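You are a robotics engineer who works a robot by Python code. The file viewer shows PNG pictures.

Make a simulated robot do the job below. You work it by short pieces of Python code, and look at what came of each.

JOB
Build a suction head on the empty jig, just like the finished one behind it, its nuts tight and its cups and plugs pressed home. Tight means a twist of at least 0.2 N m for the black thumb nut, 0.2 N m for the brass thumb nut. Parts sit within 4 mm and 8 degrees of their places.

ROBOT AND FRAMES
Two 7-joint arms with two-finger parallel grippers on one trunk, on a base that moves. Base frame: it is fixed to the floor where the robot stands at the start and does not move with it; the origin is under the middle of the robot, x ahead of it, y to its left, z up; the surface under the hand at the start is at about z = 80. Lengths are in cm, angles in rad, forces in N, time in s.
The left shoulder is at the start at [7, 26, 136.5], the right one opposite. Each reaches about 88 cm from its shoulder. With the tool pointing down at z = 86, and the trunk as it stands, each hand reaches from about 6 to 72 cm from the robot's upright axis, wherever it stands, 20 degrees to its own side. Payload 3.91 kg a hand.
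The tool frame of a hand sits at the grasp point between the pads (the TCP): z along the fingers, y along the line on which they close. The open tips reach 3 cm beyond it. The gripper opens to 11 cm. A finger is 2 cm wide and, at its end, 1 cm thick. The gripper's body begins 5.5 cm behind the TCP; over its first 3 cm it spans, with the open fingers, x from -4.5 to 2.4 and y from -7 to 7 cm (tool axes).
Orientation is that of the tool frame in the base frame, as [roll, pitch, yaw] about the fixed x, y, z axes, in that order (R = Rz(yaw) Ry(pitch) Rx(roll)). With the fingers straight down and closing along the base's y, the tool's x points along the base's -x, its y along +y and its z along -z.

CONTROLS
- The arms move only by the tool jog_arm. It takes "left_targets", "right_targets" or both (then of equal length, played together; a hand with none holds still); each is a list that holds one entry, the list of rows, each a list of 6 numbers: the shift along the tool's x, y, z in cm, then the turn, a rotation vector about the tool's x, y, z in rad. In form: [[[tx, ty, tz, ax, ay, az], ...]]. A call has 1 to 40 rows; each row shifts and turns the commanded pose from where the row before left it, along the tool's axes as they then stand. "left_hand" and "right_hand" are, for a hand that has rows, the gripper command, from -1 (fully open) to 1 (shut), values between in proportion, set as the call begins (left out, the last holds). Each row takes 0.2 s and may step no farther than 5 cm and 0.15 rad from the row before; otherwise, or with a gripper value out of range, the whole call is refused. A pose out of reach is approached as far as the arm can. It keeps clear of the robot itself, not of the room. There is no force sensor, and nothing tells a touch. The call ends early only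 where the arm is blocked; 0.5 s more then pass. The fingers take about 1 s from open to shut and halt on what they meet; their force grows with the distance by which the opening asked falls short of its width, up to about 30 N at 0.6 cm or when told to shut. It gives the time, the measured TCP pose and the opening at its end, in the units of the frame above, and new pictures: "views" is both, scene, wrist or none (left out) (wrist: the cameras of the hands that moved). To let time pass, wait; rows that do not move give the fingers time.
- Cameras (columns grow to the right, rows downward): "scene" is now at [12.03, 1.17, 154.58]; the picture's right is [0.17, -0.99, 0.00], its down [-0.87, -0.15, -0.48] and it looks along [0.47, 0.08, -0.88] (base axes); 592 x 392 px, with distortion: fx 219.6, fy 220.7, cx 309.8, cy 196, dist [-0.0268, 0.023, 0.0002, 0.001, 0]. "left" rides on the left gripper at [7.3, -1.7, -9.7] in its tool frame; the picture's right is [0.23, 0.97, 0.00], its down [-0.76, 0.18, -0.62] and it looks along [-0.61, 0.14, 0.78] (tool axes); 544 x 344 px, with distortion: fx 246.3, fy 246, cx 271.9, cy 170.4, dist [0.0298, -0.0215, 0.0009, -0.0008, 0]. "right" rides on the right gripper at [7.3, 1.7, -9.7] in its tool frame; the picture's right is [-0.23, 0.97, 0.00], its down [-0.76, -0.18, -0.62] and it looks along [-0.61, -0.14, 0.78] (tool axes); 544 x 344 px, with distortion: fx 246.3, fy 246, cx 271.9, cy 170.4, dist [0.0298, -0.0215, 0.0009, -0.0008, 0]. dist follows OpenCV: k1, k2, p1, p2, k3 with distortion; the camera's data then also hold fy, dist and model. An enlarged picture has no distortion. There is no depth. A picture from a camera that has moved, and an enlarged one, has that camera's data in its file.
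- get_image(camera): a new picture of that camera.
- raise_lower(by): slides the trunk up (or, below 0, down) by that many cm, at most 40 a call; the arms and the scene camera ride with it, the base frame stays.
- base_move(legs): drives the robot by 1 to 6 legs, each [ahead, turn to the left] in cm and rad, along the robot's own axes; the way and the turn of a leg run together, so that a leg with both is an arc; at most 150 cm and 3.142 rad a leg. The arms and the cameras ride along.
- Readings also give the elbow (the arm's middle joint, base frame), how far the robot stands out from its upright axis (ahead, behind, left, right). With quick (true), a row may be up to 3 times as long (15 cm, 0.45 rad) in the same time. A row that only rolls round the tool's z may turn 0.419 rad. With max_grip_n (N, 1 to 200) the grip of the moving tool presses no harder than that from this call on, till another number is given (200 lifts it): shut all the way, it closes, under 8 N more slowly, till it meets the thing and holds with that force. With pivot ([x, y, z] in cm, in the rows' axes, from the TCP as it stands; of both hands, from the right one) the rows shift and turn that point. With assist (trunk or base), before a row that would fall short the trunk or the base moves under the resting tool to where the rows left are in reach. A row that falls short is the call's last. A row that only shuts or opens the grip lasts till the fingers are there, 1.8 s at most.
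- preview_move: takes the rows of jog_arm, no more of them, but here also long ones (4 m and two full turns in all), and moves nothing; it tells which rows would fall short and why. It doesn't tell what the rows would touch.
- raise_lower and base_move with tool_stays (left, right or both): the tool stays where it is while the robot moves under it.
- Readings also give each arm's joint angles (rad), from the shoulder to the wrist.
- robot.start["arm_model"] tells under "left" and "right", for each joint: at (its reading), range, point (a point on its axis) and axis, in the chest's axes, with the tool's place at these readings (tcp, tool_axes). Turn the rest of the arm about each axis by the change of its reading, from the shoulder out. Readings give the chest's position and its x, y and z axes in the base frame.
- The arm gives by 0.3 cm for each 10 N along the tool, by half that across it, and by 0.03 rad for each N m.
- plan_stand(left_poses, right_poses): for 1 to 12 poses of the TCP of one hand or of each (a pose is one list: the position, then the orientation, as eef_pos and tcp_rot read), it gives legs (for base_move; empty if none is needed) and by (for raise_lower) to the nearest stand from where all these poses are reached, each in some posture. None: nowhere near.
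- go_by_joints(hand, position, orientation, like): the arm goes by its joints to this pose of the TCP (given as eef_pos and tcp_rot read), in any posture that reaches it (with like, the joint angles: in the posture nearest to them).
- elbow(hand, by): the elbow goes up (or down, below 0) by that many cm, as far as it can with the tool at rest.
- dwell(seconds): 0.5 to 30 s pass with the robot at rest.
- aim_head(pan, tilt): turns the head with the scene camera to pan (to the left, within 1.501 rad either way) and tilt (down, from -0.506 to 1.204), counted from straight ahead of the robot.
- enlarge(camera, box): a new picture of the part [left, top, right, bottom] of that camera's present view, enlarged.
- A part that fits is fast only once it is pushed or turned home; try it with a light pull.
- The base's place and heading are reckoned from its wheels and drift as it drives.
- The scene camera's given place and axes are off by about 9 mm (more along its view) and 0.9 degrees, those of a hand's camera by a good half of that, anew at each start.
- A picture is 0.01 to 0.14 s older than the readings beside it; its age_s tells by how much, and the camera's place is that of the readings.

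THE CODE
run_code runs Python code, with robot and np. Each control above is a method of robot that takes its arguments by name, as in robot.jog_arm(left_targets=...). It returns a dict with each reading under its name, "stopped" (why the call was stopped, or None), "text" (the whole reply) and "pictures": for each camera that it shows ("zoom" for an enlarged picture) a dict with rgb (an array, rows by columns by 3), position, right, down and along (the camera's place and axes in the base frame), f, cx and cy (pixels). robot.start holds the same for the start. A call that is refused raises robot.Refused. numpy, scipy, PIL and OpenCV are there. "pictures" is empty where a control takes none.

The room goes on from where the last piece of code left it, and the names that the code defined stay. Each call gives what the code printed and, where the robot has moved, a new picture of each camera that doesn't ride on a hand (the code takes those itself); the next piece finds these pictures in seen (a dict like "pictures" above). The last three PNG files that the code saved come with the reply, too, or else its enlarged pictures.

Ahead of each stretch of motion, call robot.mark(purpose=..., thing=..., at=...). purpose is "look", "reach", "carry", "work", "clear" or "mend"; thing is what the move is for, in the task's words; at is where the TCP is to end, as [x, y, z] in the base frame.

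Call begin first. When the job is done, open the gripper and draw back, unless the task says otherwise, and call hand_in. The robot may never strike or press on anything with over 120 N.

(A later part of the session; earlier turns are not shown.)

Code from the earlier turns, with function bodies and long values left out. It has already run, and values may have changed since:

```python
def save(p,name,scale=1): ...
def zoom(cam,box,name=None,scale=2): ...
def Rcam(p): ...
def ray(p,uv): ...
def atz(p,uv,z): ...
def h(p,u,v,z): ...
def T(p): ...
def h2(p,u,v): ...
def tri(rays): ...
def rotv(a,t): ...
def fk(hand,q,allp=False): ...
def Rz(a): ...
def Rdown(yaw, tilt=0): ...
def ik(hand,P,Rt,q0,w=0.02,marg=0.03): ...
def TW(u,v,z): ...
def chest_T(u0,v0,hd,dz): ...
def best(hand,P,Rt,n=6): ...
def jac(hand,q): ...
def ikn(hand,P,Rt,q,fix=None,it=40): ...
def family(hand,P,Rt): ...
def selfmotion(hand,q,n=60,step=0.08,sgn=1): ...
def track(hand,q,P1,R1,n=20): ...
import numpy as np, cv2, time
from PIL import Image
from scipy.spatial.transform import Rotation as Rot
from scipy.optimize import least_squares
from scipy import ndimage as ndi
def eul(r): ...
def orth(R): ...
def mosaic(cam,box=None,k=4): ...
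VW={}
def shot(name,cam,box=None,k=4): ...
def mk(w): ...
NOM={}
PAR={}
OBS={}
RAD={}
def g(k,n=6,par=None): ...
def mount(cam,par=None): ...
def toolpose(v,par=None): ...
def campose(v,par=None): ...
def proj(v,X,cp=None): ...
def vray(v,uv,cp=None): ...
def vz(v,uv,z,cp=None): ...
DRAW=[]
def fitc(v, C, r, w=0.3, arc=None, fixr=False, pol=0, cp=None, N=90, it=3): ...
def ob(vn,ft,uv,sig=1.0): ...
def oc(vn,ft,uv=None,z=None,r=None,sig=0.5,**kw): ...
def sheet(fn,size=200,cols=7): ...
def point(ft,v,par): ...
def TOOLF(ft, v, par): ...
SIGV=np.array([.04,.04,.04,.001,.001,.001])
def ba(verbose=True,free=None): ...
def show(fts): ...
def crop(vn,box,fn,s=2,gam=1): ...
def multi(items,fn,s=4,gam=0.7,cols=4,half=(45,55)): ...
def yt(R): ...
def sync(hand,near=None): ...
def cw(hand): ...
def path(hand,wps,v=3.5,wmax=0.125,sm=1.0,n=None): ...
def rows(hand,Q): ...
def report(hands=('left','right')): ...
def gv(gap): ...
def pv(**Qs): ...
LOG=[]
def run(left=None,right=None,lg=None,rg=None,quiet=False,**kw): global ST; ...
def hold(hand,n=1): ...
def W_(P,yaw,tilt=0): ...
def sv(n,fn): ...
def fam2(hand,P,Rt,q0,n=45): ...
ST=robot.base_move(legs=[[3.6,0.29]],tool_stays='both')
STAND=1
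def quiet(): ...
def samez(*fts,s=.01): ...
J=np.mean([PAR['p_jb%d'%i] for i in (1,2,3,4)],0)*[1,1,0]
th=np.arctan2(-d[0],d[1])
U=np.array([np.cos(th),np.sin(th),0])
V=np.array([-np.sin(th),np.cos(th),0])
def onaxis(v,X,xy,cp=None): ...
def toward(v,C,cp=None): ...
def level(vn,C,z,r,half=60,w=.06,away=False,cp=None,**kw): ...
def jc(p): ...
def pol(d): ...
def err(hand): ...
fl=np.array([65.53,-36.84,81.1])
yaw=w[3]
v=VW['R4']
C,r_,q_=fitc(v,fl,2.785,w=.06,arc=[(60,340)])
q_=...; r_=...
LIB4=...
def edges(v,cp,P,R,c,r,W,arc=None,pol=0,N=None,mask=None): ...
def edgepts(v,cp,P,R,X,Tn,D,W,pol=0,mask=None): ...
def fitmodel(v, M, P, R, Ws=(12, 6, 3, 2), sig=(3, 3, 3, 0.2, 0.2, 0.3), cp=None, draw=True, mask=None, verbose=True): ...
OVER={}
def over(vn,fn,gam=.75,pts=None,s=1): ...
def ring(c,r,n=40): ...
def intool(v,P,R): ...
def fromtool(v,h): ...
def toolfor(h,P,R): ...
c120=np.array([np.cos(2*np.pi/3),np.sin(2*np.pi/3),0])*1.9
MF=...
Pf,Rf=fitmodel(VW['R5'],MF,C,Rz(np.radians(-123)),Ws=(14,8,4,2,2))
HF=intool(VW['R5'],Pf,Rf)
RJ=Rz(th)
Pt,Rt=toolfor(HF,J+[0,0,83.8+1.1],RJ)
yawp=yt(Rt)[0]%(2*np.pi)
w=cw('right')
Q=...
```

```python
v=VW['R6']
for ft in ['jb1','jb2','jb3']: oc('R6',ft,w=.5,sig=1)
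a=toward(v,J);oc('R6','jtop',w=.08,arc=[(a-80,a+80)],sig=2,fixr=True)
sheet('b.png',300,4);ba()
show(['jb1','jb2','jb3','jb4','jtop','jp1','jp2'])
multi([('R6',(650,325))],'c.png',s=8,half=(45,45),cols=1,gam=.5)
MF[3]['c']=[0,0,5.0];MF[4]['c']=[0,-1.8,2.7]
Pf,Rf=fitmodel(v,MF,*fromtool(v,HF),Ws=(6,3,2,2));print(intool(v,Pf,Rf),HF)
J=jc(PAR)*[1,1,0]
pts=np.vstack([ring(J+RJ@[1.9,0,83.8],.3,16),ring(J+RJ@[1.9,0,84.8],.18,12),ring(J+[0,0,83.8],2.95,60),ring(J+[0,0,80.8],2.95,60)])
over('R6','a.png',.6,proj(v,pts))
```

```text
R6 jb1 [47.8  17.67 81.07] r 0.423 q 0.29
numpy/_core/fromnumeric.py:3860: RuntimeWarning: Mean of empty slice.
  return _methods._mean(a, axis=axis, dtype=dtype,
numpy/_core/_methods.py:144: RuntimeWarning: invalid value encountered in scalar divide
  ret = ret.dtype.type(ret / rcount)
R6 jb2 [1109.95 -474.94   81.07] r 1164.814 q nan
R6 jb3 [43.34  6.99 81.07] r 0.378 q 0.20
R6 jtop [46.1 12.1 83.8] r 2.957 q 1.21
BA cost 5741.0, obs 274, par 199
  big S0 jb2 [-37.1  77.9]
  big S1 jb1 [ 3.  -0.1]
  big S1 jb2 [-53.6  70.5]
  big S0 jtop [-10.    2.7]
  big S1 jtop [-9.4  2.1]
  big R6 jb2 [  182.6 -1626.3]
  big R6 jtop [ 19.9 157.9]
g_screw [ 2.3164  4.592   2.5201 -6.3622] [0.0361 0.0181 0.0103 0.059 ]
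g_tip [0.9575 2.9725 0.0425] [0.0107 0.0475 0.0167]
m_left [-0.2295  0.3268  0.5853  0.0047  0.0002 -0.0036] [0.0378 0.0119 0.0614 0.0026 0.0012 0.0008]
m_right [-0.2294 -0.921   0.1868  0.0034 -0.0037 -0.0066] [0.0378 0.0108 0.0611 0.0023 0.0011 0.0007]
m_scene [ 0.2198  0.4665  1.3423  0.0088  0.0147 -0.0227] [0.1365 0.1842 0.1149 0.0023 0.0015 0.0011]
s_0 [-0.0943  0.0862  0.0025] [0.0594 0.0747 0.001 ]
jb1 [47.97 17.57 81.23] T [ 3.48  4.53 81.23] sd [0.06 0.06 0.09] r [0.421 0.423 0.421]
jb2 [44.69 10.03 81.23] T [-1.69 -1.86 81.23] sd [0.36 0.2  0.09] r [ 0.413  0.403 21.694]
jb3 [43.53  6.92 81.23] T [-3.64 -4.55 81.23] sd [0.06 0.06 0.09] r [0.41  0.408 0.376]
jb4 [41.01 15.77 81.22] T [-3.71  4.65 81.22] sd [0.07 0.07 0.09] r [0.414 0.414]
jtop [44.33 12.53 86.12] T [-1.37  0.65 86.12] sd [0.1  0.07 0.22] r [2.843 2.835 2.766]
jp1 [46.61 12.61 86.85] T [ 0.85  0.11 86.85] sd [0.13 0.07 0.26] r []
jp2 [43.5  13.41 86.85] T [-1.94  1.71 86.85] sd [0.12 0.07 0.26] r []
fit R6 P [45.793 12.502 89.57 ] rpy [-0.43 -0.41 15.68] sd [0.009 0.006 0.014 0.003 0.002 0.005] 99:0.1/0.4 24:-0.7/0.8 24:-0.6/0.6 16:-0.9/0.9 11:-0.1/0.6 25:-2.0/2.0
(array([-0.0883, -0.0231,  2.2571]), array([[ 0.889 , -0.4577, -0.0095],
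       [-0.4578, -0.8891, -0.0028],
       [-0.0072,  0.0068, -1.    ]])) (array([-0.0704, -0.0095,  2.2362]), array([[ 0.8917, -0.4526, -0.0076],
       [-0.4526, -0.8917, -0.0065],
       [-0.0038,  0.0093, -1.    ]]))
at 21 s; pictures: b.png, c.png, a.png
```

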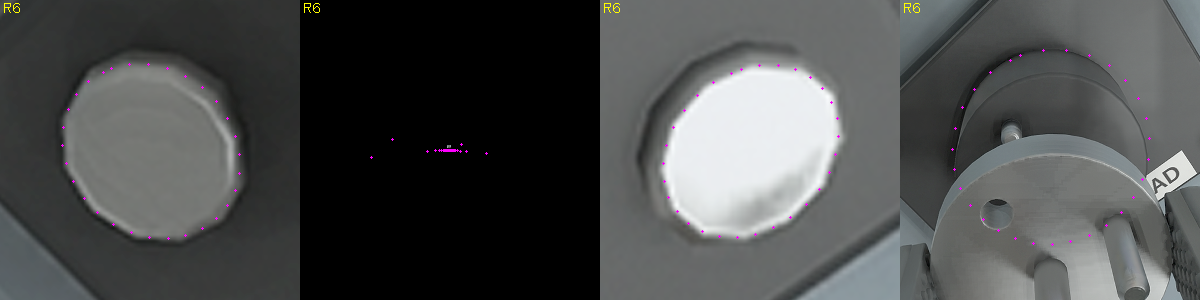

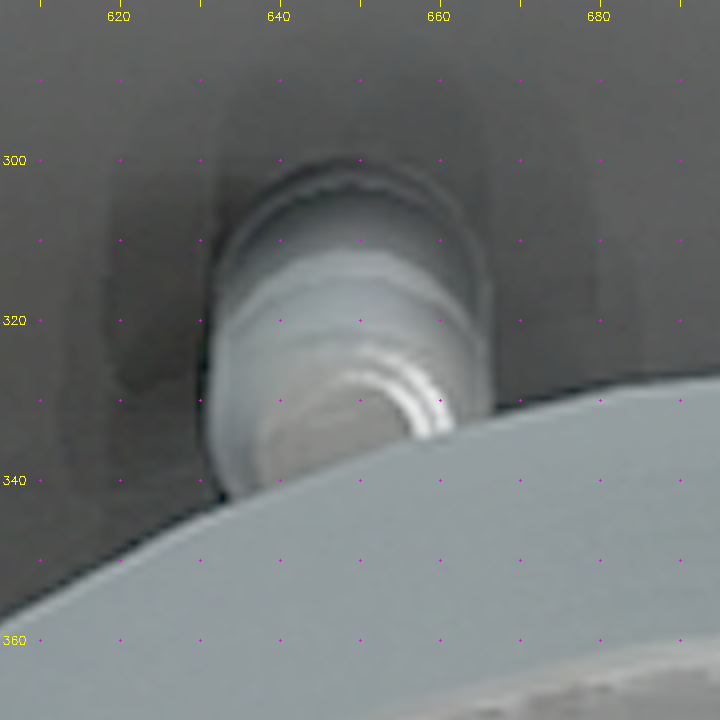

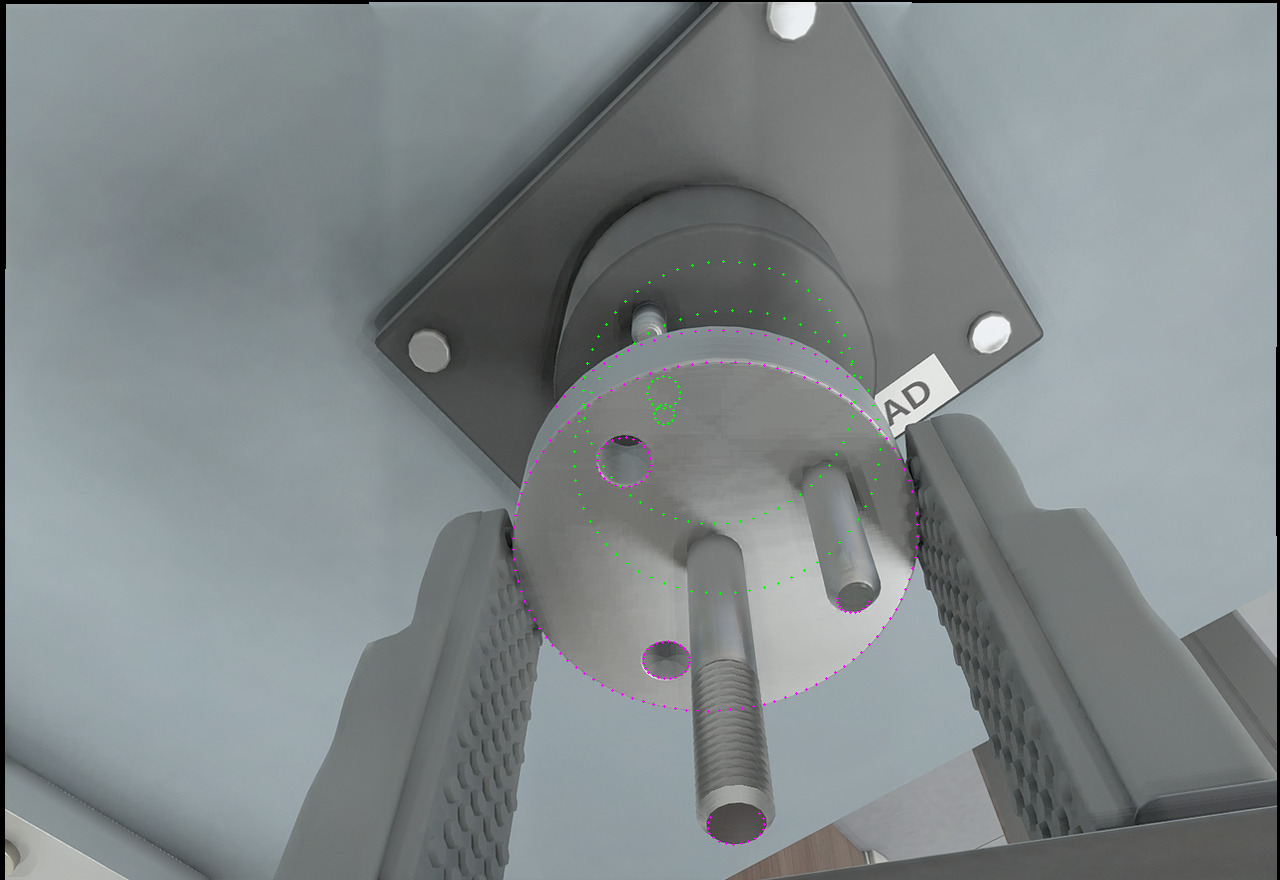

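```python
for k in [('R6','jb2'),('R6','jtop')]: del OBS[k]; RAD.pop(k)
PAR['p_jb2']=np.array([50.51,8.8,81.07]);PAR['p_jtop']=np.array([45.82,12.28,83.8]);PAR['p_jp1']=np.array([47.82,12.84,84.61]);PAR['p_jp2']=np.array([44.61,13.66,84.61])
ob('R6','jb1',(428.8,351.3),1);ob('R6','jb2',(791.5,15.5),2);ob('R6','jb3',(991,333.5),1);ob('R6','jp1',(648.3,336),1.2)
ba();show(['jb1','jb2','jb3','jb4','jtop','jp1','jp2']);print(PAR['v_R6'])
J=jc(PAR)*[1,1,0];zt=PAR['p_jtop'][2]
pts=np.vstack([ring(J+RJ@[1.9,0,zt],.3,16),ring(PAR['p_jp1'],.18,12),ring(J+[0,0,zt],2.95,60),ring(J+[0,0,zt-3],2.95,60)])
over('R6','a.png',.6,proj(v,pts))
for f in ['jp1','jp2']: print(f,pol(PAR['p_'+f]-J))
multi([('R6',p) for p in [(429,351),(792,25),(991,333)]],'b.png',s=6,half=(35,35),cols=3,gam=.7)
```

```text
BA cost 60.1, obs 274, par 199
g_screw [ 2.3161  4.5843  2.5157 -6.3719] [0.036  0.018  0.0102 0.0585]
g_tip [0.9569 2.9667 0.0418] [0.0107 0.0475 0.0165]
m_left [-0.2405  0.3286  0.5765  0.0055  0.0004 -0.0036] [0.0377 0.0118 0.0607 0.0026 0.0012 0.0008]
m_right [-0.239  -0.9259  0.1797  0.004  -0.0034 -0.0067] [0.0376 0.0107 0.0604 0.0023 0.0011 0.0007]
m_scene [ 0.3966  0.3769  1.3339  0.0077  0.013  -0.023 ] [0.1337 0.1833 0.1141 0.0023 0.0015 0.0011]
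s_0 [-0.0782  0.0301  0.0029] [0.0591 0.0739 0.0009]
jb1 [47.93 17.65 81.16] T [ 4.85  3.92 81.16] sd [0.05 0.06 0.09] r [0.421 0.424 0.423]
jb2 [50.31  8.85 81.16] T [ 4.8  -5.19 81.16] sd [0.06 0.06 0.09] r [0.426 0.415]
jb3 [43.47  6.94 81.16] T [-2.29 -5.21 81.16] sd [0.05 0.06 0.09] r [0.41  0.408 0.378]
jb4 [41.   15.76 81.16] T [-2.33  3.95 81.16] sd [0.07 0.07 0.09] r [0.414 0.415]
jtop [45.67 12.29 83.96] T [ 1.25 -0.63 83.96] sd [0.05 0.05 0.11] r [2.937 2.931]
jp1 [47.53 12.79 85.  ] T [ 3.17 -0.65 85.  ] sd [0.05 0.05 0.1 ] r []
jp2 [44.35 13.63 85.  ] T [ 0.33  1.   85.  ] sd [0.06 0.06 0.1 ] r []
[ 0.0957 -0.0241  0.0615 -0.0001 -0.0001  0.0001]
jp1 [ 1.917 14.987 85.004]
jp2 [  1.879 134.893  85.004]
at 21 s; pictures: a.png, b.png
```

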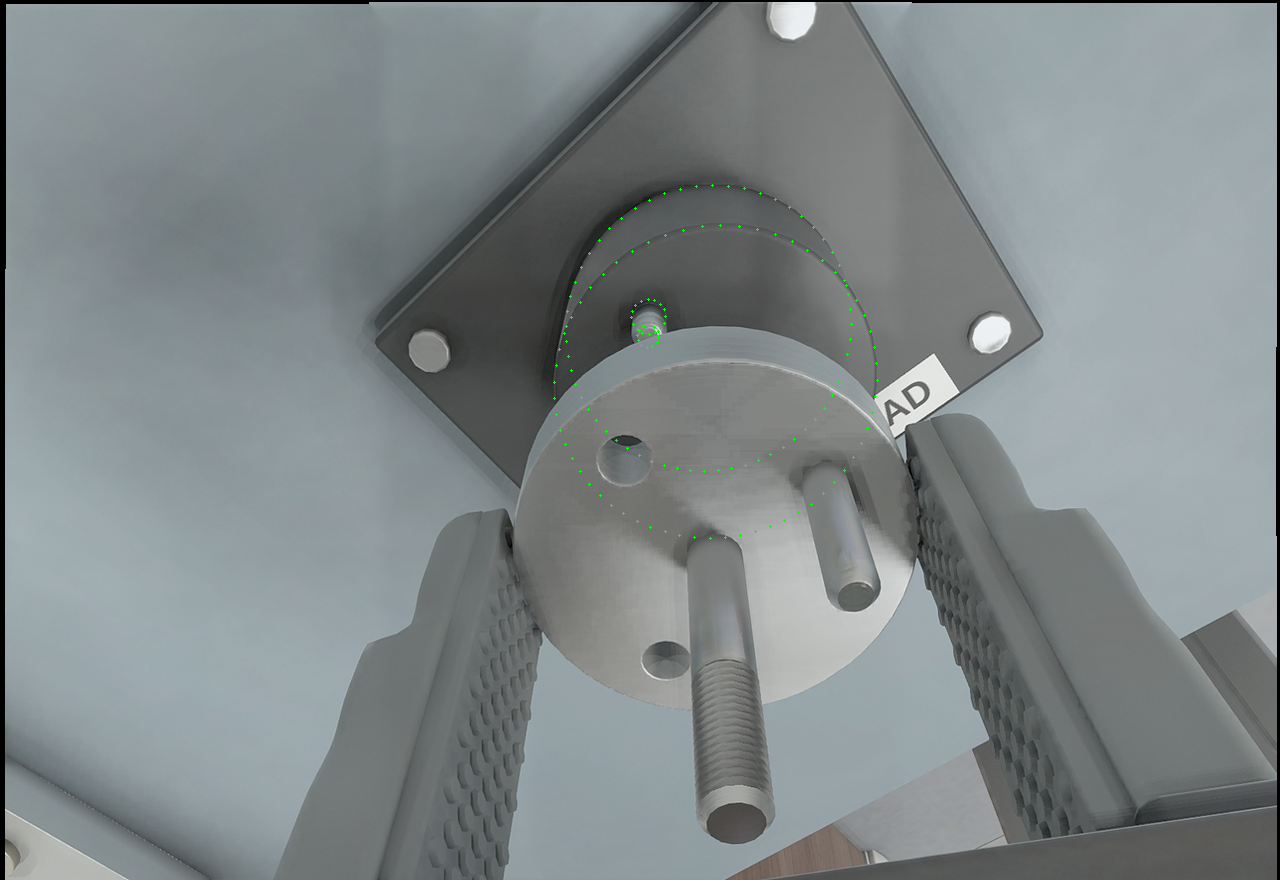

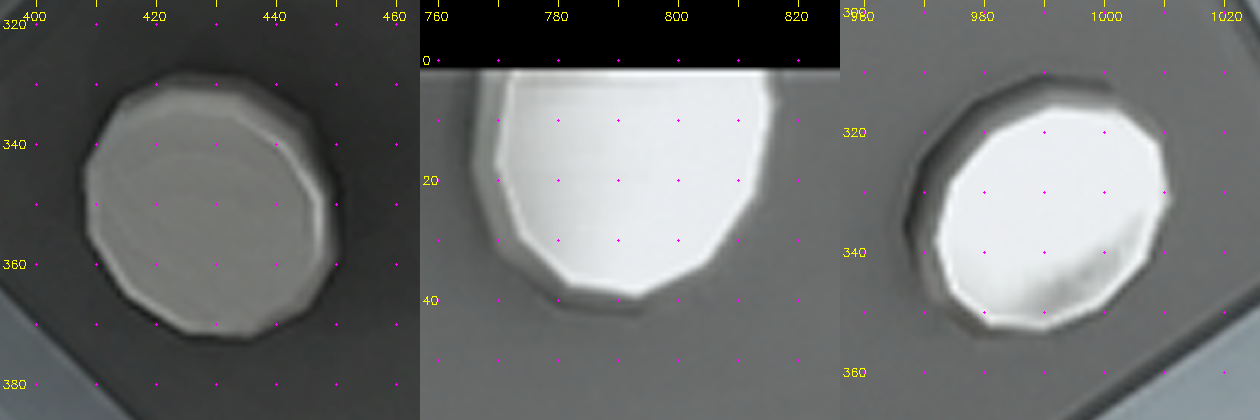

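```python
ob('R6','jb1',(428,353.5),1);ob('R6','jb2',(792.5,13),1.5);ob('R6','jb3',(991.3,334.2),1)
with quiet(): ba()
def setframe():
    global J,th,U,V,RJ
    jb=np.array([PAR['p_jb%d'%i] for i in (1,2,3,4)]);J=jb.mean(0)*[1,1,0];d=jb[0]+jb[3]-jb[1]-jb[2];e=jb[0]+jb[1]-jb[2]-jb[3]
    th=(np.arctan2(-d[0],d[1])*1.6+np.arctan2(e[1],e[0]))/2.6;U=np.array([np.cos(th),np.sin(th),0]); V=np.array([-np.sin(th),np.cos(th),0]);RJ=Rz(th);print('J',J,np.degrees(th),PAR['p_jtop'][2])
setframe()
def yawof(R): return np.arctan2(R[1,0],R[0,0])
def wrap(a): return (a+np.pi)%(2*np.pi)-np.pi
def aim(hand,v,Pp,Rp,Pgoal,yawgoal=None,loc=(0,0,0)):
    # command that brings the part's point loc to Pgoal and its yaw to yawgoal
    Pt,Rt=toolpose(v);dy=0 if yawgoal is None else wrap(yawgoal-yawof(Rp));X=Pp+Rp@np.array(loc,float)
    d=np.array(Pgoal)-Rz(dy)@(X-Pt)-Pt;print('offset of part',(np.array(Pgoal)-X).round(3),'yaw %.2f deg'%np.degrees(dy));w=cw(hand);w[:3]+=d;w[3]+=dy;return w
Pf,Rf=fitmodel(v,MF,*fromtool(v,HF),Ws=(4,2,2),draw=False);HF=intool(v,Pf,Rf)
ZJ=PAR['p_jtop'][2]
w=aim('right',v,Pf,Rf,J+[0,0,ZJ+1.45],th,loc=(0,0,-1.1))
Q=path('right',[w],v=1.3,sm=.6)
run(right=Q)
shot('R7','right',[110,0,430,220],k=4);v=VW['R7']
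MJ=[dict(c=[0,0,0],r=2.95,side=70),dict(c=[0,0,-3],r=2.95,side=50,w=.5)]+[dict(c=[3.6*a,4.6*b,PAR['p_jb1'][2]-ZJ],r=.39,side=-110) for a,b in [(1,1),(1,-1),(-1,-1)]]
Pj,Rj=fitmodel(v,MJ,J+[0,0,ZJ],RJ,Ws=(10,5,3,2),sig=(.3,.3,.3,.001,.001,.01))
Pf,Rf=fitmodel(v,MF,*fromtool(v,HF),Ws=(4,2,2));over('R7','a.png',.6)
w=aim('right',v,Pf,Rf,Pj,yawof(Rj),loc=(0,0,-1.1))
```

```text
J [45.6727 12.2974  0.    ] 15.48494763721445 83.9761170881244
fit R6 P [45.765 12.554 89.597] rpy [-0.48 -0.41 15.69] sd [0.009 0.006 0.014 0.003 0.002 0.005] 99:0.0/0.4 24:-0.7/0.7 24:-0.6/0.6 16:-0.9/0.9 11:-0.1/0.8 25:-2.0/2.0
offset of part [-0.102 -0.25  -3.071] yaw -0.20 deg
right P [45.8  11.88 88.83] T [ 0.01 -0.44 88.83] err [ 0.   -0.11 -0.23] [-0.001 -0.001  0.002] gap 5.49 q [1.393, -0.119, -2.15, 1.435, -1.0, -0.105, 0.461] elbowT [ -1. -20. 128.]
t 21.8 chest [3.38, 0.4, 136.74] stopped: None
fit R7 P [45.63  12.137 83.897] rpy [ 0.01  0.01 15.17] sd [0.013 0.009 0.045 0.001 0.001 0.002] 38:-0.3/0.4 27:0.6/0.6 13:-2.2/2.2 14:-1.1/1.6 14:0.1/0.5
fit R7 P [45.772 11.899 86.64 ] rpy [-0.4  -0.38 15.75] sd [0.009 0.006 0.014 0.002 0.002 0.005] 99:0.1/0.6 24:-0.9/1.0 23:-0.2/0.2 16:-0.4/0.5 13:-1.5/1.5 25:-1.2/1.2
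offset of part [-0.152  0.244 -1.643] yaw -0.58 deg
at 22 s; pictures: scene, a.png
```

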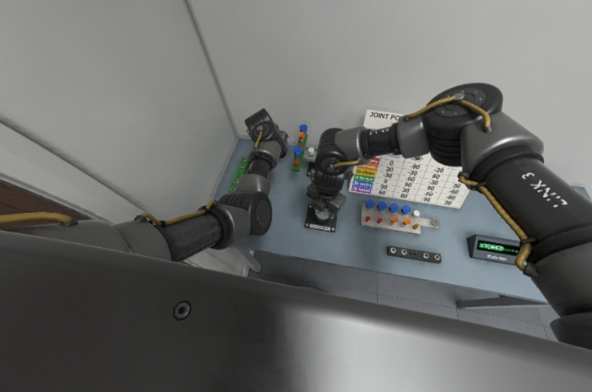

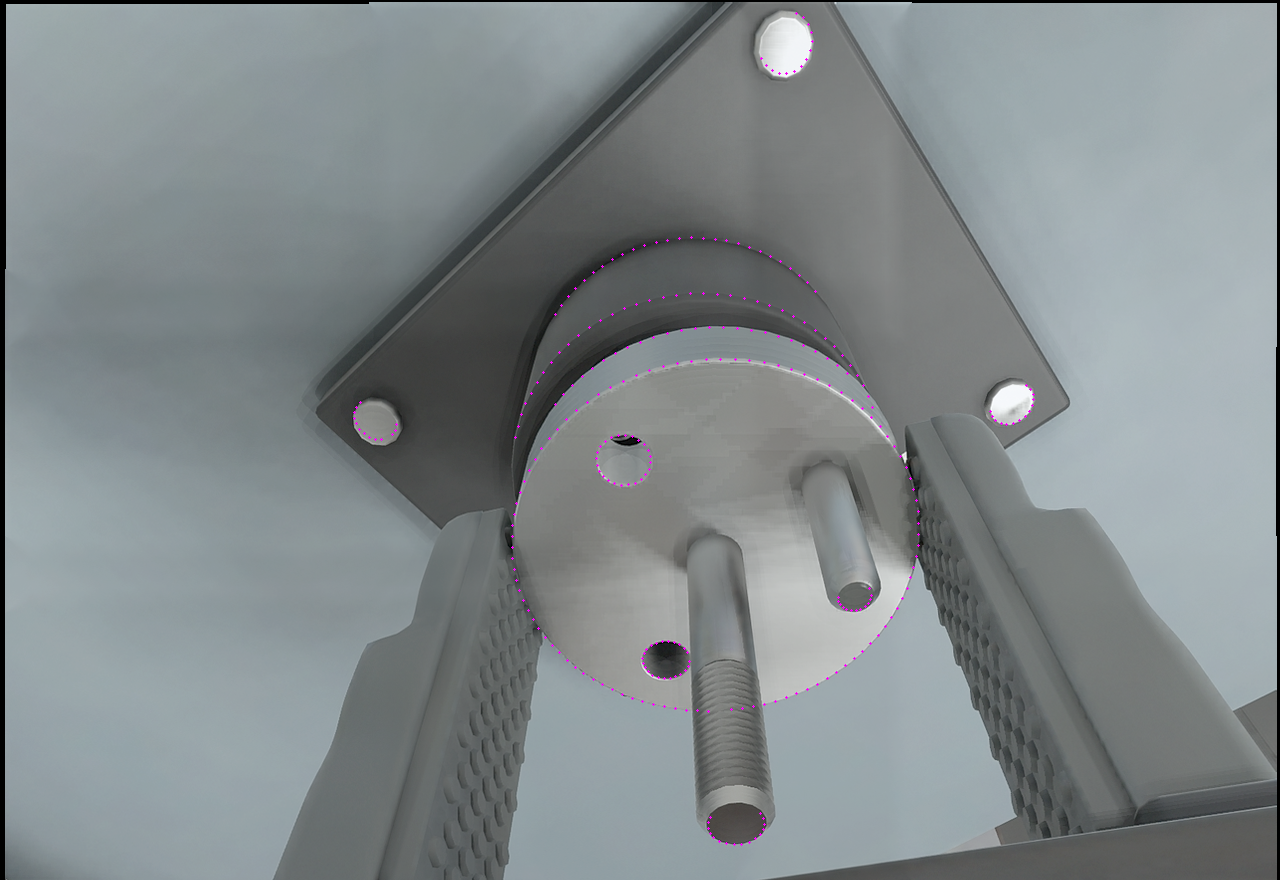

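```python
for n,v in VW.items():
    if v['cam']!='scene':
        t,Rm=NOM[v['cam']];print(n,(v['position']-(v['P']+v['R']@t)).round(2),Rot.from_matrix(orth(Rcam(v))@(v['R']@Rm).T).as_rotvec().round(4),g('v_'+n)[:3].round(2))
for s in LOG[-6:]:
    q=np.array(s['right_joint angles']);Rc=np.array(s['chest axes']).T;P,R=fk('right',q)
    print(s['time_s'],s['right_eef_pos'],(np.array(s['chest position'])+Rc@P-s['right_eef_pos']).round(2),s['chest position'],s['robot x, y, heading'],s['left_eef_pos'],s['chest axes'][2])
```

```text
L0 [0. 0. 0.] [-0. -0. -0.] [-0.04  0.02  0.04]
R0 [0. 0. 0.] [0. 0. 0.] [0.02 0.04 0.01]
L1 [ 0.01  0.05 -0.06] [ 0.0005  0.0001 -0.0016] [ 0.01 -0.   -0.02]
R1 [-0.04 -0.18 -0.1 ] [-0.0005 -0.0008  0.0026] [ 0.01 -0.05 -0.02]
L2 [-0.04 -0.01 -0.11] [ 0.0011 -0.0027 -0.0014] [-0.04 -0.02 -0.04]
R2 [ 0.04 -0.14 -0.  ] [ 0.0018  0.0012 -0.0012] [-0.05  0.04  0.  ]
R3 [-0.05 -0.1   0.16] [-0.      0.0014 -0.001 ] [0. 0. 0.]
R4 [ 0.02 -0.07  0.03] [-0.0011 -0.0022 -0.0002] [0. 0. 0.]
R5 [ 0.01 -0.16 -0.05] [ 0.0015 -0.0027  0.0008] [0. 0. 0.]
R6 [ 0.01 -0.13  0.24] [-0.0035  0.0013  0.001 ] [ 0.09 -0.03  0.04]
R7 [ 0.23  0.07 -0.01] [-0.0048  0.0013  0.0005] [0. 0. 0.]
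11.2 [65.28, -31.68, 84.12] [-0.13 -0.   -0.02] [2.81, 0.62, 136.77] [3.01, 0.69, 0.256] [62.99, 39.68, 88.78] [-0.0023, 0.0013, 1.0]
13.1 [65.51, -36.86, 85.66] [-0.07 -0.04 -0.  ] [3.19, 0.38, 136.7] [3.01, 0.7, 0.256] [63.29, 39.47, 88.52] [0.0005, -0.0001, 1.0]
14.0 [65.43, -36.83, 83.34] [ 0.08  0.19 -0.01] [3.15, 0.48, 136.72] [3.01, 0.7, 0.256] [63.26, 39.47, 88.54] [0.0002, -0.0001, 1.0]
15.2 [65.57, -36.88, 83.41] [-0.13  0.03 -0.14] [3.15, 0.49, 136.72] [3.01, 0.7, 0.256] [63.26, 39.47, 88.54] [0.0002, -0.0001, 1.0]
20.7 [45.76, 12.54, 91.81] [0.06 0.03 0.19] [3.18, 0.47, 136.69] [3.01, 0.7, 0.256] [63.28, 39.46, 88.52] [0.0004, -0.0002, 1.0]
21.8 [45.8, 11.88, 88.83] [0.27 0.12 0.08] [3.38, 0.4, 136.74] [3.01, 0.7, 0.256] [63.27, 39.49, 88.52] [0.0003, 0.0002, 1.0]
at 22 s; pictures: none, as the robot has not moved
```

```python
def shot(name,cam,box=None,k=4):
    m=mosaic(cam,box,k);m.update(cam=cam,name=name,stand=STAND)
    if cam=='scene': m['P']=m['position'];m['R']=orth(Rcam(m))
    else:
        t,Rm=NOM[cam];R2=orth(Rcam(m))@Rm.T;P2=m['position']-R2@t
        m['P']=(np.array(ST[cam+'_eef_pos'])+P2)/2;m['R']=orth(eul(ST[cam+'_tcp_rot'])+R2);m['gap']=ST[cam+'_finger_gap'];m['cmd']=cw(cam);m['P2']=P2
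    VW[name]=m;return m
for n,v in VW.items():
    if v['cam']!='scene':
        t,Rm=NOM[v['cam']];R2=orth(Rcam(v))@Rm.T;P2=v['position']-R2@t;v['P']=(v['P']+P2)/2;v['R']=orth(v['R']+R2)
SIGV[:]=[.07,.07,.07,.0015,.0015,.0015]
with quiet(): ba()
setframe();ZJ=PAR['p_jtop'][2]
v=VW['R7']
def meas7(v):
    Pj,Rj=fitmodel(v,MJ,J+[0,0,ZJ],RJ,Ws=(14,8,4,2),sig=(.3,.3,.3,.003,.003,.01))
    Pf,Rf=fitmodel(v,MF,*fromtool(v,HF),Ws=(4,2,2));return Pj,Rj,Pf,Rf
Pj,Rj,Pf,Rf=meas7(v);OVER.clear()
w=aim('right',v,Pf,Rf,Pj+[0,0,1.2],yawof(Rj),loc=(0,0,-1.1))
run(right=np.array([(cw('right')+w)/2,w,w]))
v=shot('R8','right',[110,0,430,220],k=4);Pj,Rj,Pf,Rf=meas7(v);over('R8','a.png',.6)
w=aim('right',v,Pf,Rf,Pj,yawof(Rj),loc=(0,0,-1.1))
```

```text
J [45.6441 12.2474  0.    ] 15.471064449477966 83.99555640091162
fit R7 P [45.738 12.13  83.911] rpy [ 0.08  0.08 15.16] sd [0.012 0.01  0.043 0.002 0.002 0.002] 38:-0.2/0.4 27:0.6/0.6 11:-2.1/2.1 14:-1.2/1.8 14:0.1/0.5
fit R7 P [45.877 11.905 86.628] rpy [-0.5  -0.29 15.74] sd [0.009 0.006 0.014 0.002 0.002 0.005] 99:0.1/0.5 24:-0.9/1.0 23:-0.2/0.2 16:-0.4/0.5 13:-1.5/1.5 25:-1.2/1.2
offset of part [-0.147  0.233 -0.418] yaw -0.58 deg
right P [45.74 12.26 88.45] T [ 0.1  -0.01 88.45] err [ 0.09  0.04 -0.2 ] [-0.005  0.    -0.003] gap 5.49 q [1.382, -0.127, -2.149, 1.414, -1.002, -0.101, 0.469] elbowT [ -1. -19. 128.]
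t 22.7 chest [3.38, 0.4, 136.74] stopped: None
fit R8 P [45.663 12.171 83.95 ] rpy [ 0.08  0.08 15.17] sd [0.012 0.009 0.042 0.002 0.002 0.002] 38:-0.2/0.3 27:0.7/0.7 12:-2.3/2.3 11:-1.6/1.6 14:0.0/0.4
fit R8 P [45.764 12.289 86.294] rpy [-0.64 -0.26 14.96] sd [0.009 0.006 0.014 0.002 0.002 0.005] 99:0.1/0.5 24:-0.6/0.7 23:-0.3/0.3 15:-0.3/0.5 12:-1.8/1.8 25:-1.2/1.2
offset of part [-0.109 -0.107 -1.244] yaw 0.21 deg
at 23 s; pictures: scene, a.png
```

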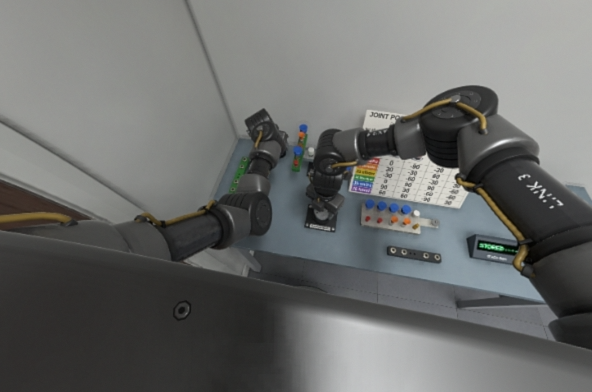

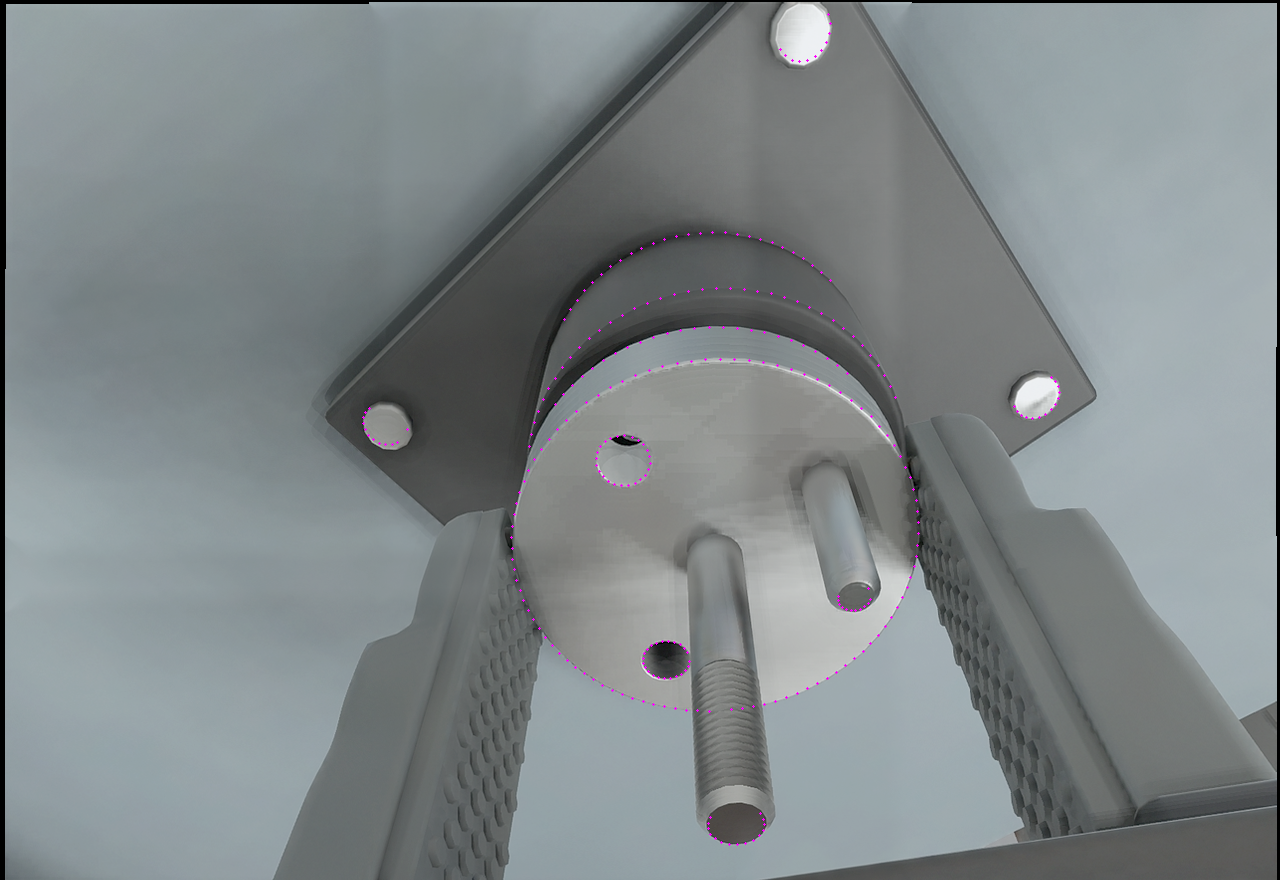

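```python
w0=cw('right');d=w-w0;d[:2]*=.75;d[3]*=.5
Q=np.array([w0+d*[1,1,.1,1,1],w0+d*[1,1,.4,1,1],w0+d*[1,1,.75,1,1],w0+d])
run(right=Q)
v=shot('R9','right',[110,0,430,220],k=4);Pj,Rj,Pf,Rf=meas7(v);over('R9','a.png',.6)
w=aim('right',v,Pf,Rf,Pj,yawof(Rj),loc=(0,0,-1.1));print(intool(v,Pf,Rf)[0],HF[0])
```

```text
right P [45.77 12.39 87.32] T [ 0.16  0.1  87.32] err [ 0.2   0.25 -0.08] [-0.003 -0.    -0.007] gap 5.49 q [1.358, -0.131, -2.161, 1.388, -0.986, -0.112, 0.452] elbowT [ -1. -19. 127.]
t 23.9 chest [3.34, 0.36, 136.75] stopped: None
fit R9 P [45.537 12.24  84.047] rpy [ 0.01 -0.05 15.56] sd [0.014 0.01  0.054 0.003 0.003 0.003] 36:0.3/0.7 27:-2.8/2.8 14:-0.5/1.9 9:2.2/2.2 8:2.2/3.0
fit R9 P [45.682 12.314 85.153] rpy [-0.49 -0.29 14.29] sd [0.009 0.006 0.014 0.002 0.002 0.004] 94:0.0/0.4 24:0.3/0.7 24:-0.1/0.5 16:-0.3/0.4 11:-1.1/1.1 25:-0.5/0.5
offset of part [-0.154 -0.066 -0.006] yaw 1.26 deg
[-0.0274 -0.0053  2.1857] [-0.0932 -0.0227  2.2565]
at 24 s; pictures: scene, a.png
```

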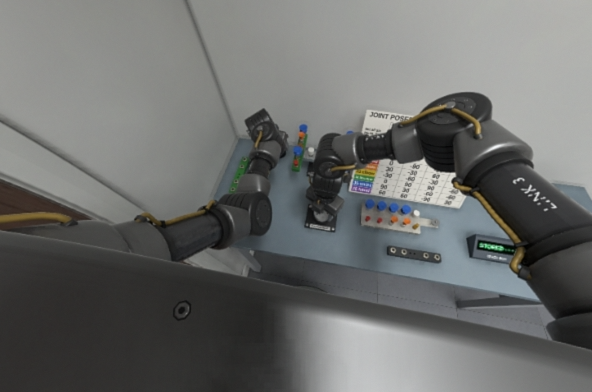

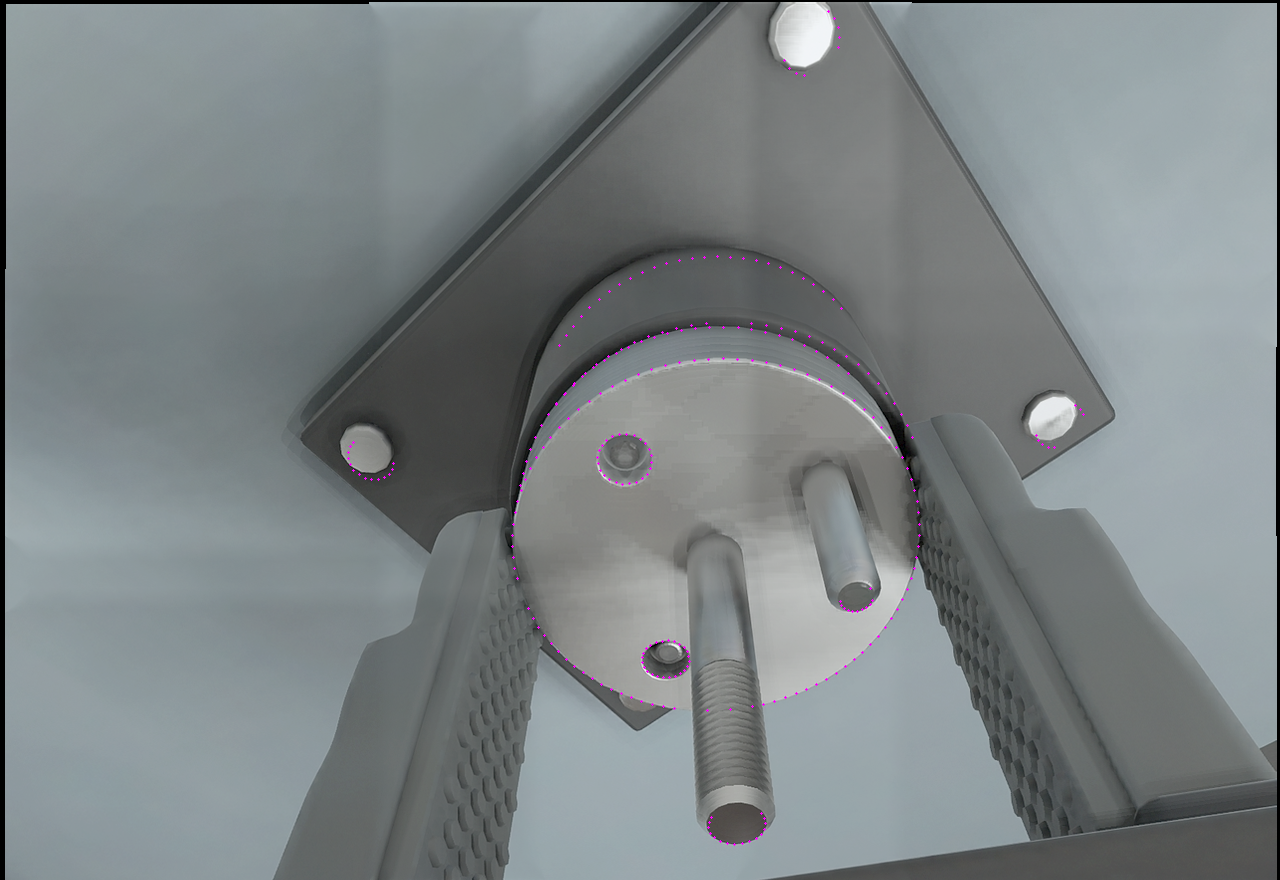

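```python
zb=PAR['p_jb1'][2]-ZJ
M_=[dict(c=[3.6,4.6,zb],uv=(365,449.5)),dict(c=[3.6,-4.6,zb],uv=(802.5,35)),dict(c=[-3.6,-4.6,zb],uv=(1051.5,417.5))]
Pj,Rj=fitmodel(v,M_,J+[0,0,ZJ],RJ,Ws=(30,),sig=(.3,.3,.3,.003,.003,.01),draw=False)
Pj,Rj=fitmodel(v,MJ[1:],Pj,Rj,Ws=(4,3,2),sig=(.3,.3,.3,.003,.003,.01));over('R9','a.png',.6)
w=aim('right',v,Pf,Rf,Pj,yawof(Rj),loc=(0,0,-1.1))
```

```text
fit R9 P [45.64 12.3  83.88] rpy [ 0.01 -0.09 15.39] sd [0.01  0.01  0.02  0.002 0.003 0.001] 2:0.6/0.6 2:-0.6/0.6 2:0.2/0.8
fit R9 P [45.668 12.288 83.961] rpy [ 0.07 -0.15 15.41] sd [0.018 0.014 0.037 0.003 0.003 0.002] 27:-1.9/2.0 14:-1.1/1.1 12:-0.4/0.5 14:0.6/0.6
offset of part [-0.022 -0.018 -0.092] yaw 1.11 deg
at 24 s; pictures: a.png
```

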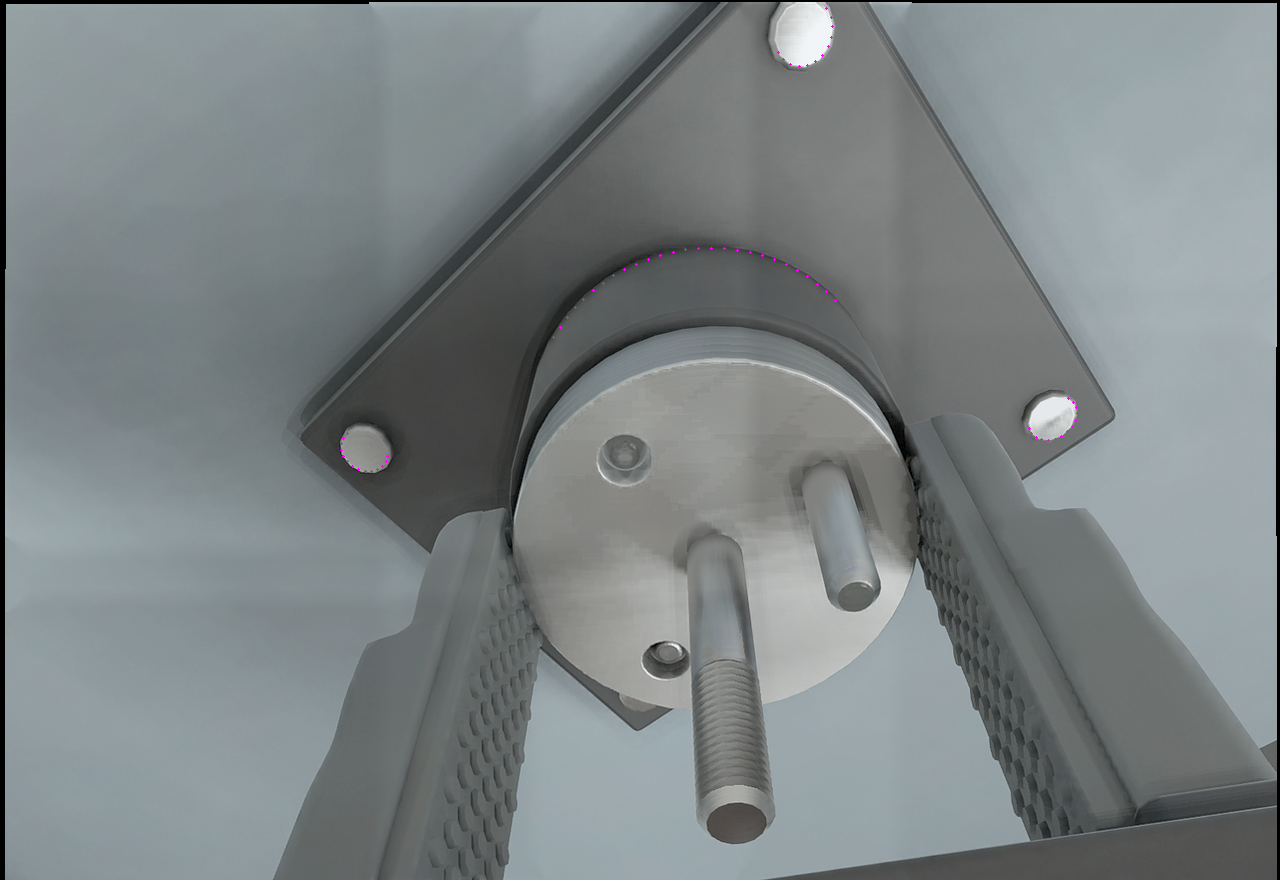

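```python
w=cw('right');w[2]-=.25;w[3]+=.012
run(right=np.array([w]),quiet=True)
wash=PAR['p_wash'].copy();G=np.array([wash[0],wash[1],91.5])
robot.mark(purpose='clear',thing='flange',at=[float(x) for x in G])
run(right=hold('right'),rg=gv(7.0))
w=cw('right')
Q=path('right',[W_([w[0],w[1],95.5],w[3]),W_(TW(4,-30,95),w[3]),W_(G,w[3])],v=[3,4,3])
if pv(right=Q): run(right=Q)
shot('R10','right',[100,0,440,170],k=4);sv('R10','a.png')
shot('S4','scene',[280,180,370,240],k=6);sv('S4','b.png')
shot('L3','left',[130,0,410,170],k=4)
print(fitc(VW['L3'],PAR['p_sp_rim'],2.78,w=.1),PAR['p_sp_rim']);DRAW.clear()
```

```text
right P [45.63 12.21 87.  ] T [-0.02 -0.03 87.  ] err [ 0.06  0.07 -0.15] [-0.002 -0.003 -0.003] gap 7.01 q [1.351, -0.133, -2.168, 1.382, -0.979, -0.117, 0.435] elbowT [ -2. -19. 127.]
t 25.3 chest [3.09, 0.39, 136.63] stopped: None
preview {'right': 16} every row is in reach
right P [ 61.53 -25.42  91.41] T [  5.26 -40.54  91.41] err [ 0.21  0.02 -0.09] [-0.002 -0.003 -0.003] gap 7.01 q [1.471, 0.791, -2.145, 1.548, -0.925, -0.059, -0.353] elbowT [-10. -52. 132.]
t 28.9 chest [3.1, 0.42, 136.63] stopped: None
(array([65.5502, 40.2724, 81.3983]), np.float64(2.776146263693637), np.float64(0.3045844881600331)) [65.4571 40.2326 81.3983]
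at 29 s; pictures: scene, a.png, b.png
```

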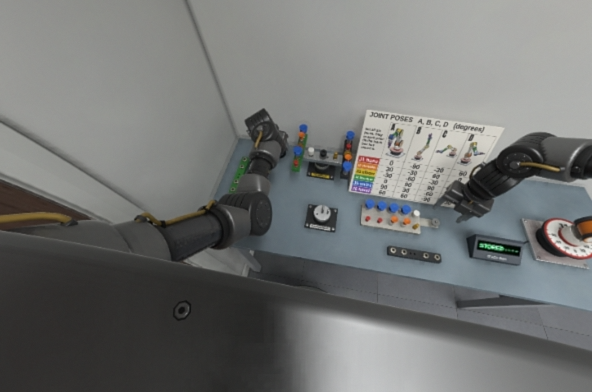

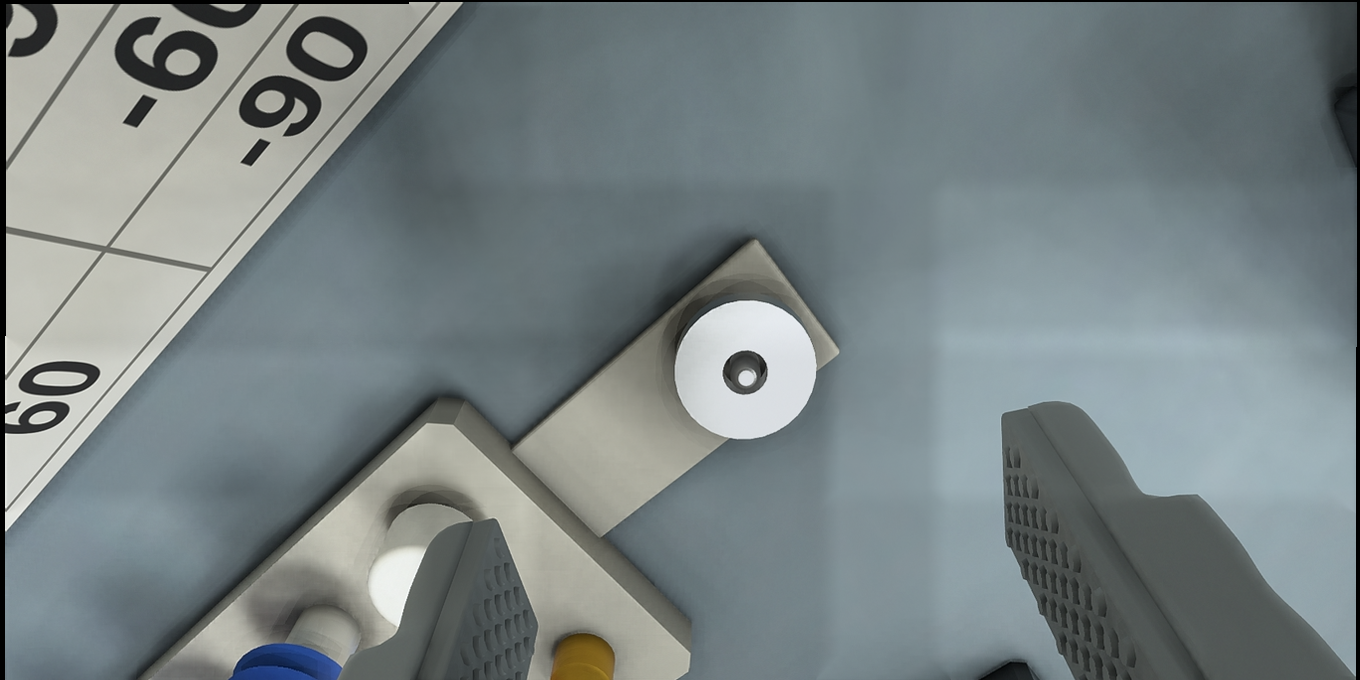

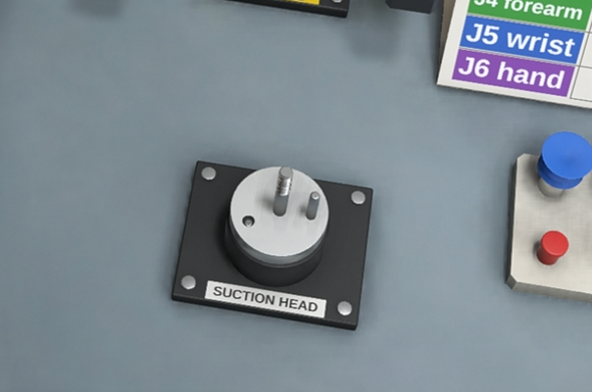

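```python
oc('R10','wash',w=.15,sig=.7);oc('L3','sp_rim',w=.1,sig=.7);oc('L3','sp_c',w=.4,sig=.7);oc('L3','sp_d',w=.4,sig=.7)
for ft in ['jb1','jb2','jb3','jb4']: oc('S4',ft,w=.6,sig=1)
DRAW.clear()
with quiet(): ba()
setframe();ZJ=PAR['p_jtop'][2];show(['wash','sp_rim'])
PF,RF=fitmodel(VW['S4'],MF[:1]+MF[2:3]+[dict(c=[0,0,5],r=.3,side=-100)],J+[0,0,ZJ+1.1],RJ,Ws=(5,3,2),sig=(.2,.2,.05,.001,.001,.02));OVER.clear()
sp=PAR['p_sp_rim'].copy();w=cw('left');fw=np.array([np.cos(w[3]),np.sin(w[3]),0])
e=VW['L3']['P']-w[:3];print(e)
G=np.r_[sp[:2],83.42]-0.937*fw-e
Q=path('left',[W_(G+[0,0,1.9],w[3],.45)],v=1.6,sm=.6)
robot.mark(purpose='reach',thing='spacer',at=[float(x) for x in G])
if pv(left=Q): run(left=Q)
v=shot('L4','left',[150,50,400,200],k=4)
MS=[dict(c=[0,0,0],r=2.78),dict(c=[0,0,0],r=.455),dict(c=[0,-1.8,0],r=.348),dict(c=[0,0,-1.35],r=2.78,side=45)]
Ps,Rs=fitmodel(v,MS,sp,Rz(np.radians(1.06)),Ws=(16,8,4,2),sig=(1,1,.3,.01,.01,.1));over('L4','a.png',.6)
```

```text
R10 wash [ 61.24 -25.47  81.79] r 1.405 q 0.13
L3 sp_rim [65.55 40.27 81.4 ] r 2.776 q 0.28
L3 sp_c [65.55 40.28 81.4 ] r 0.458 q 0.37
L3 sp_d [65.58 38.48 81.4 ] r 0.346 q 0.36
S4 jb1 [47.9  17.63 81.2 ] r 0.423 q 0.19
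S4 jb2 [50.33  8.76 81.2 ] r 0.419 q 0.17
S4 jb3 [43.39  6.85 81.2 ] r 0.411 q 0.20
S4 jb4 [40.96 15.71 81.19] r 0.415 q 0.20
J [45.6466 12.2451  0.    ] 15.44680904560769 83.99537993736966
wash [ 61.29 -25.46  81.83] T [  5.04 -40.51  81.83] sd [0.05 0.04 0.09] r [1.39  1.413 1.397 1.396 1.397 1.402]
sp_rim [65.47 40.24 81.4 ] T [26.57 21.7  81.4 ] sd [0.09 0.05 0.09] r [2.778 2.784 2.791 2.764 2.77 ]
fit S4 P [45.709 12.282 85.102] rpy [ 0.   -0.   15.51] sd [0.027 0.017 0.049 0.001 0.001 0.015] 97:-0.1/0.1 24:0.0/0.1 13:-0.8/0.8
[0.0783 0.1112 0.1082]
preview {'left': 4} every row is in reach
left P [64.47 39.97 85.25] T [25.53 21.71 85.25] err [-0.   -0.    0.04] [0.001 0.002 0.007] gap 7.04 q [0.642, -0.222, 0.311, 0.908, 0.436, -0.997, -0.719] elbowT [-12.  18. 109.]
t 30.2 chest [3.11, 0.38, 136.63] stopped: None
fit L4 P [65.543 40.262 81.33 ] rpy [ 0.03 -0.16  1.27] sd [0.019 0.007 0.018 0.003 0.003 0.009] 86:0.0/0.2 24:0.1/0.6 24:0.0/0.3 25:-0.1/0.1
at 30 s; pictures: scene, a.png
```

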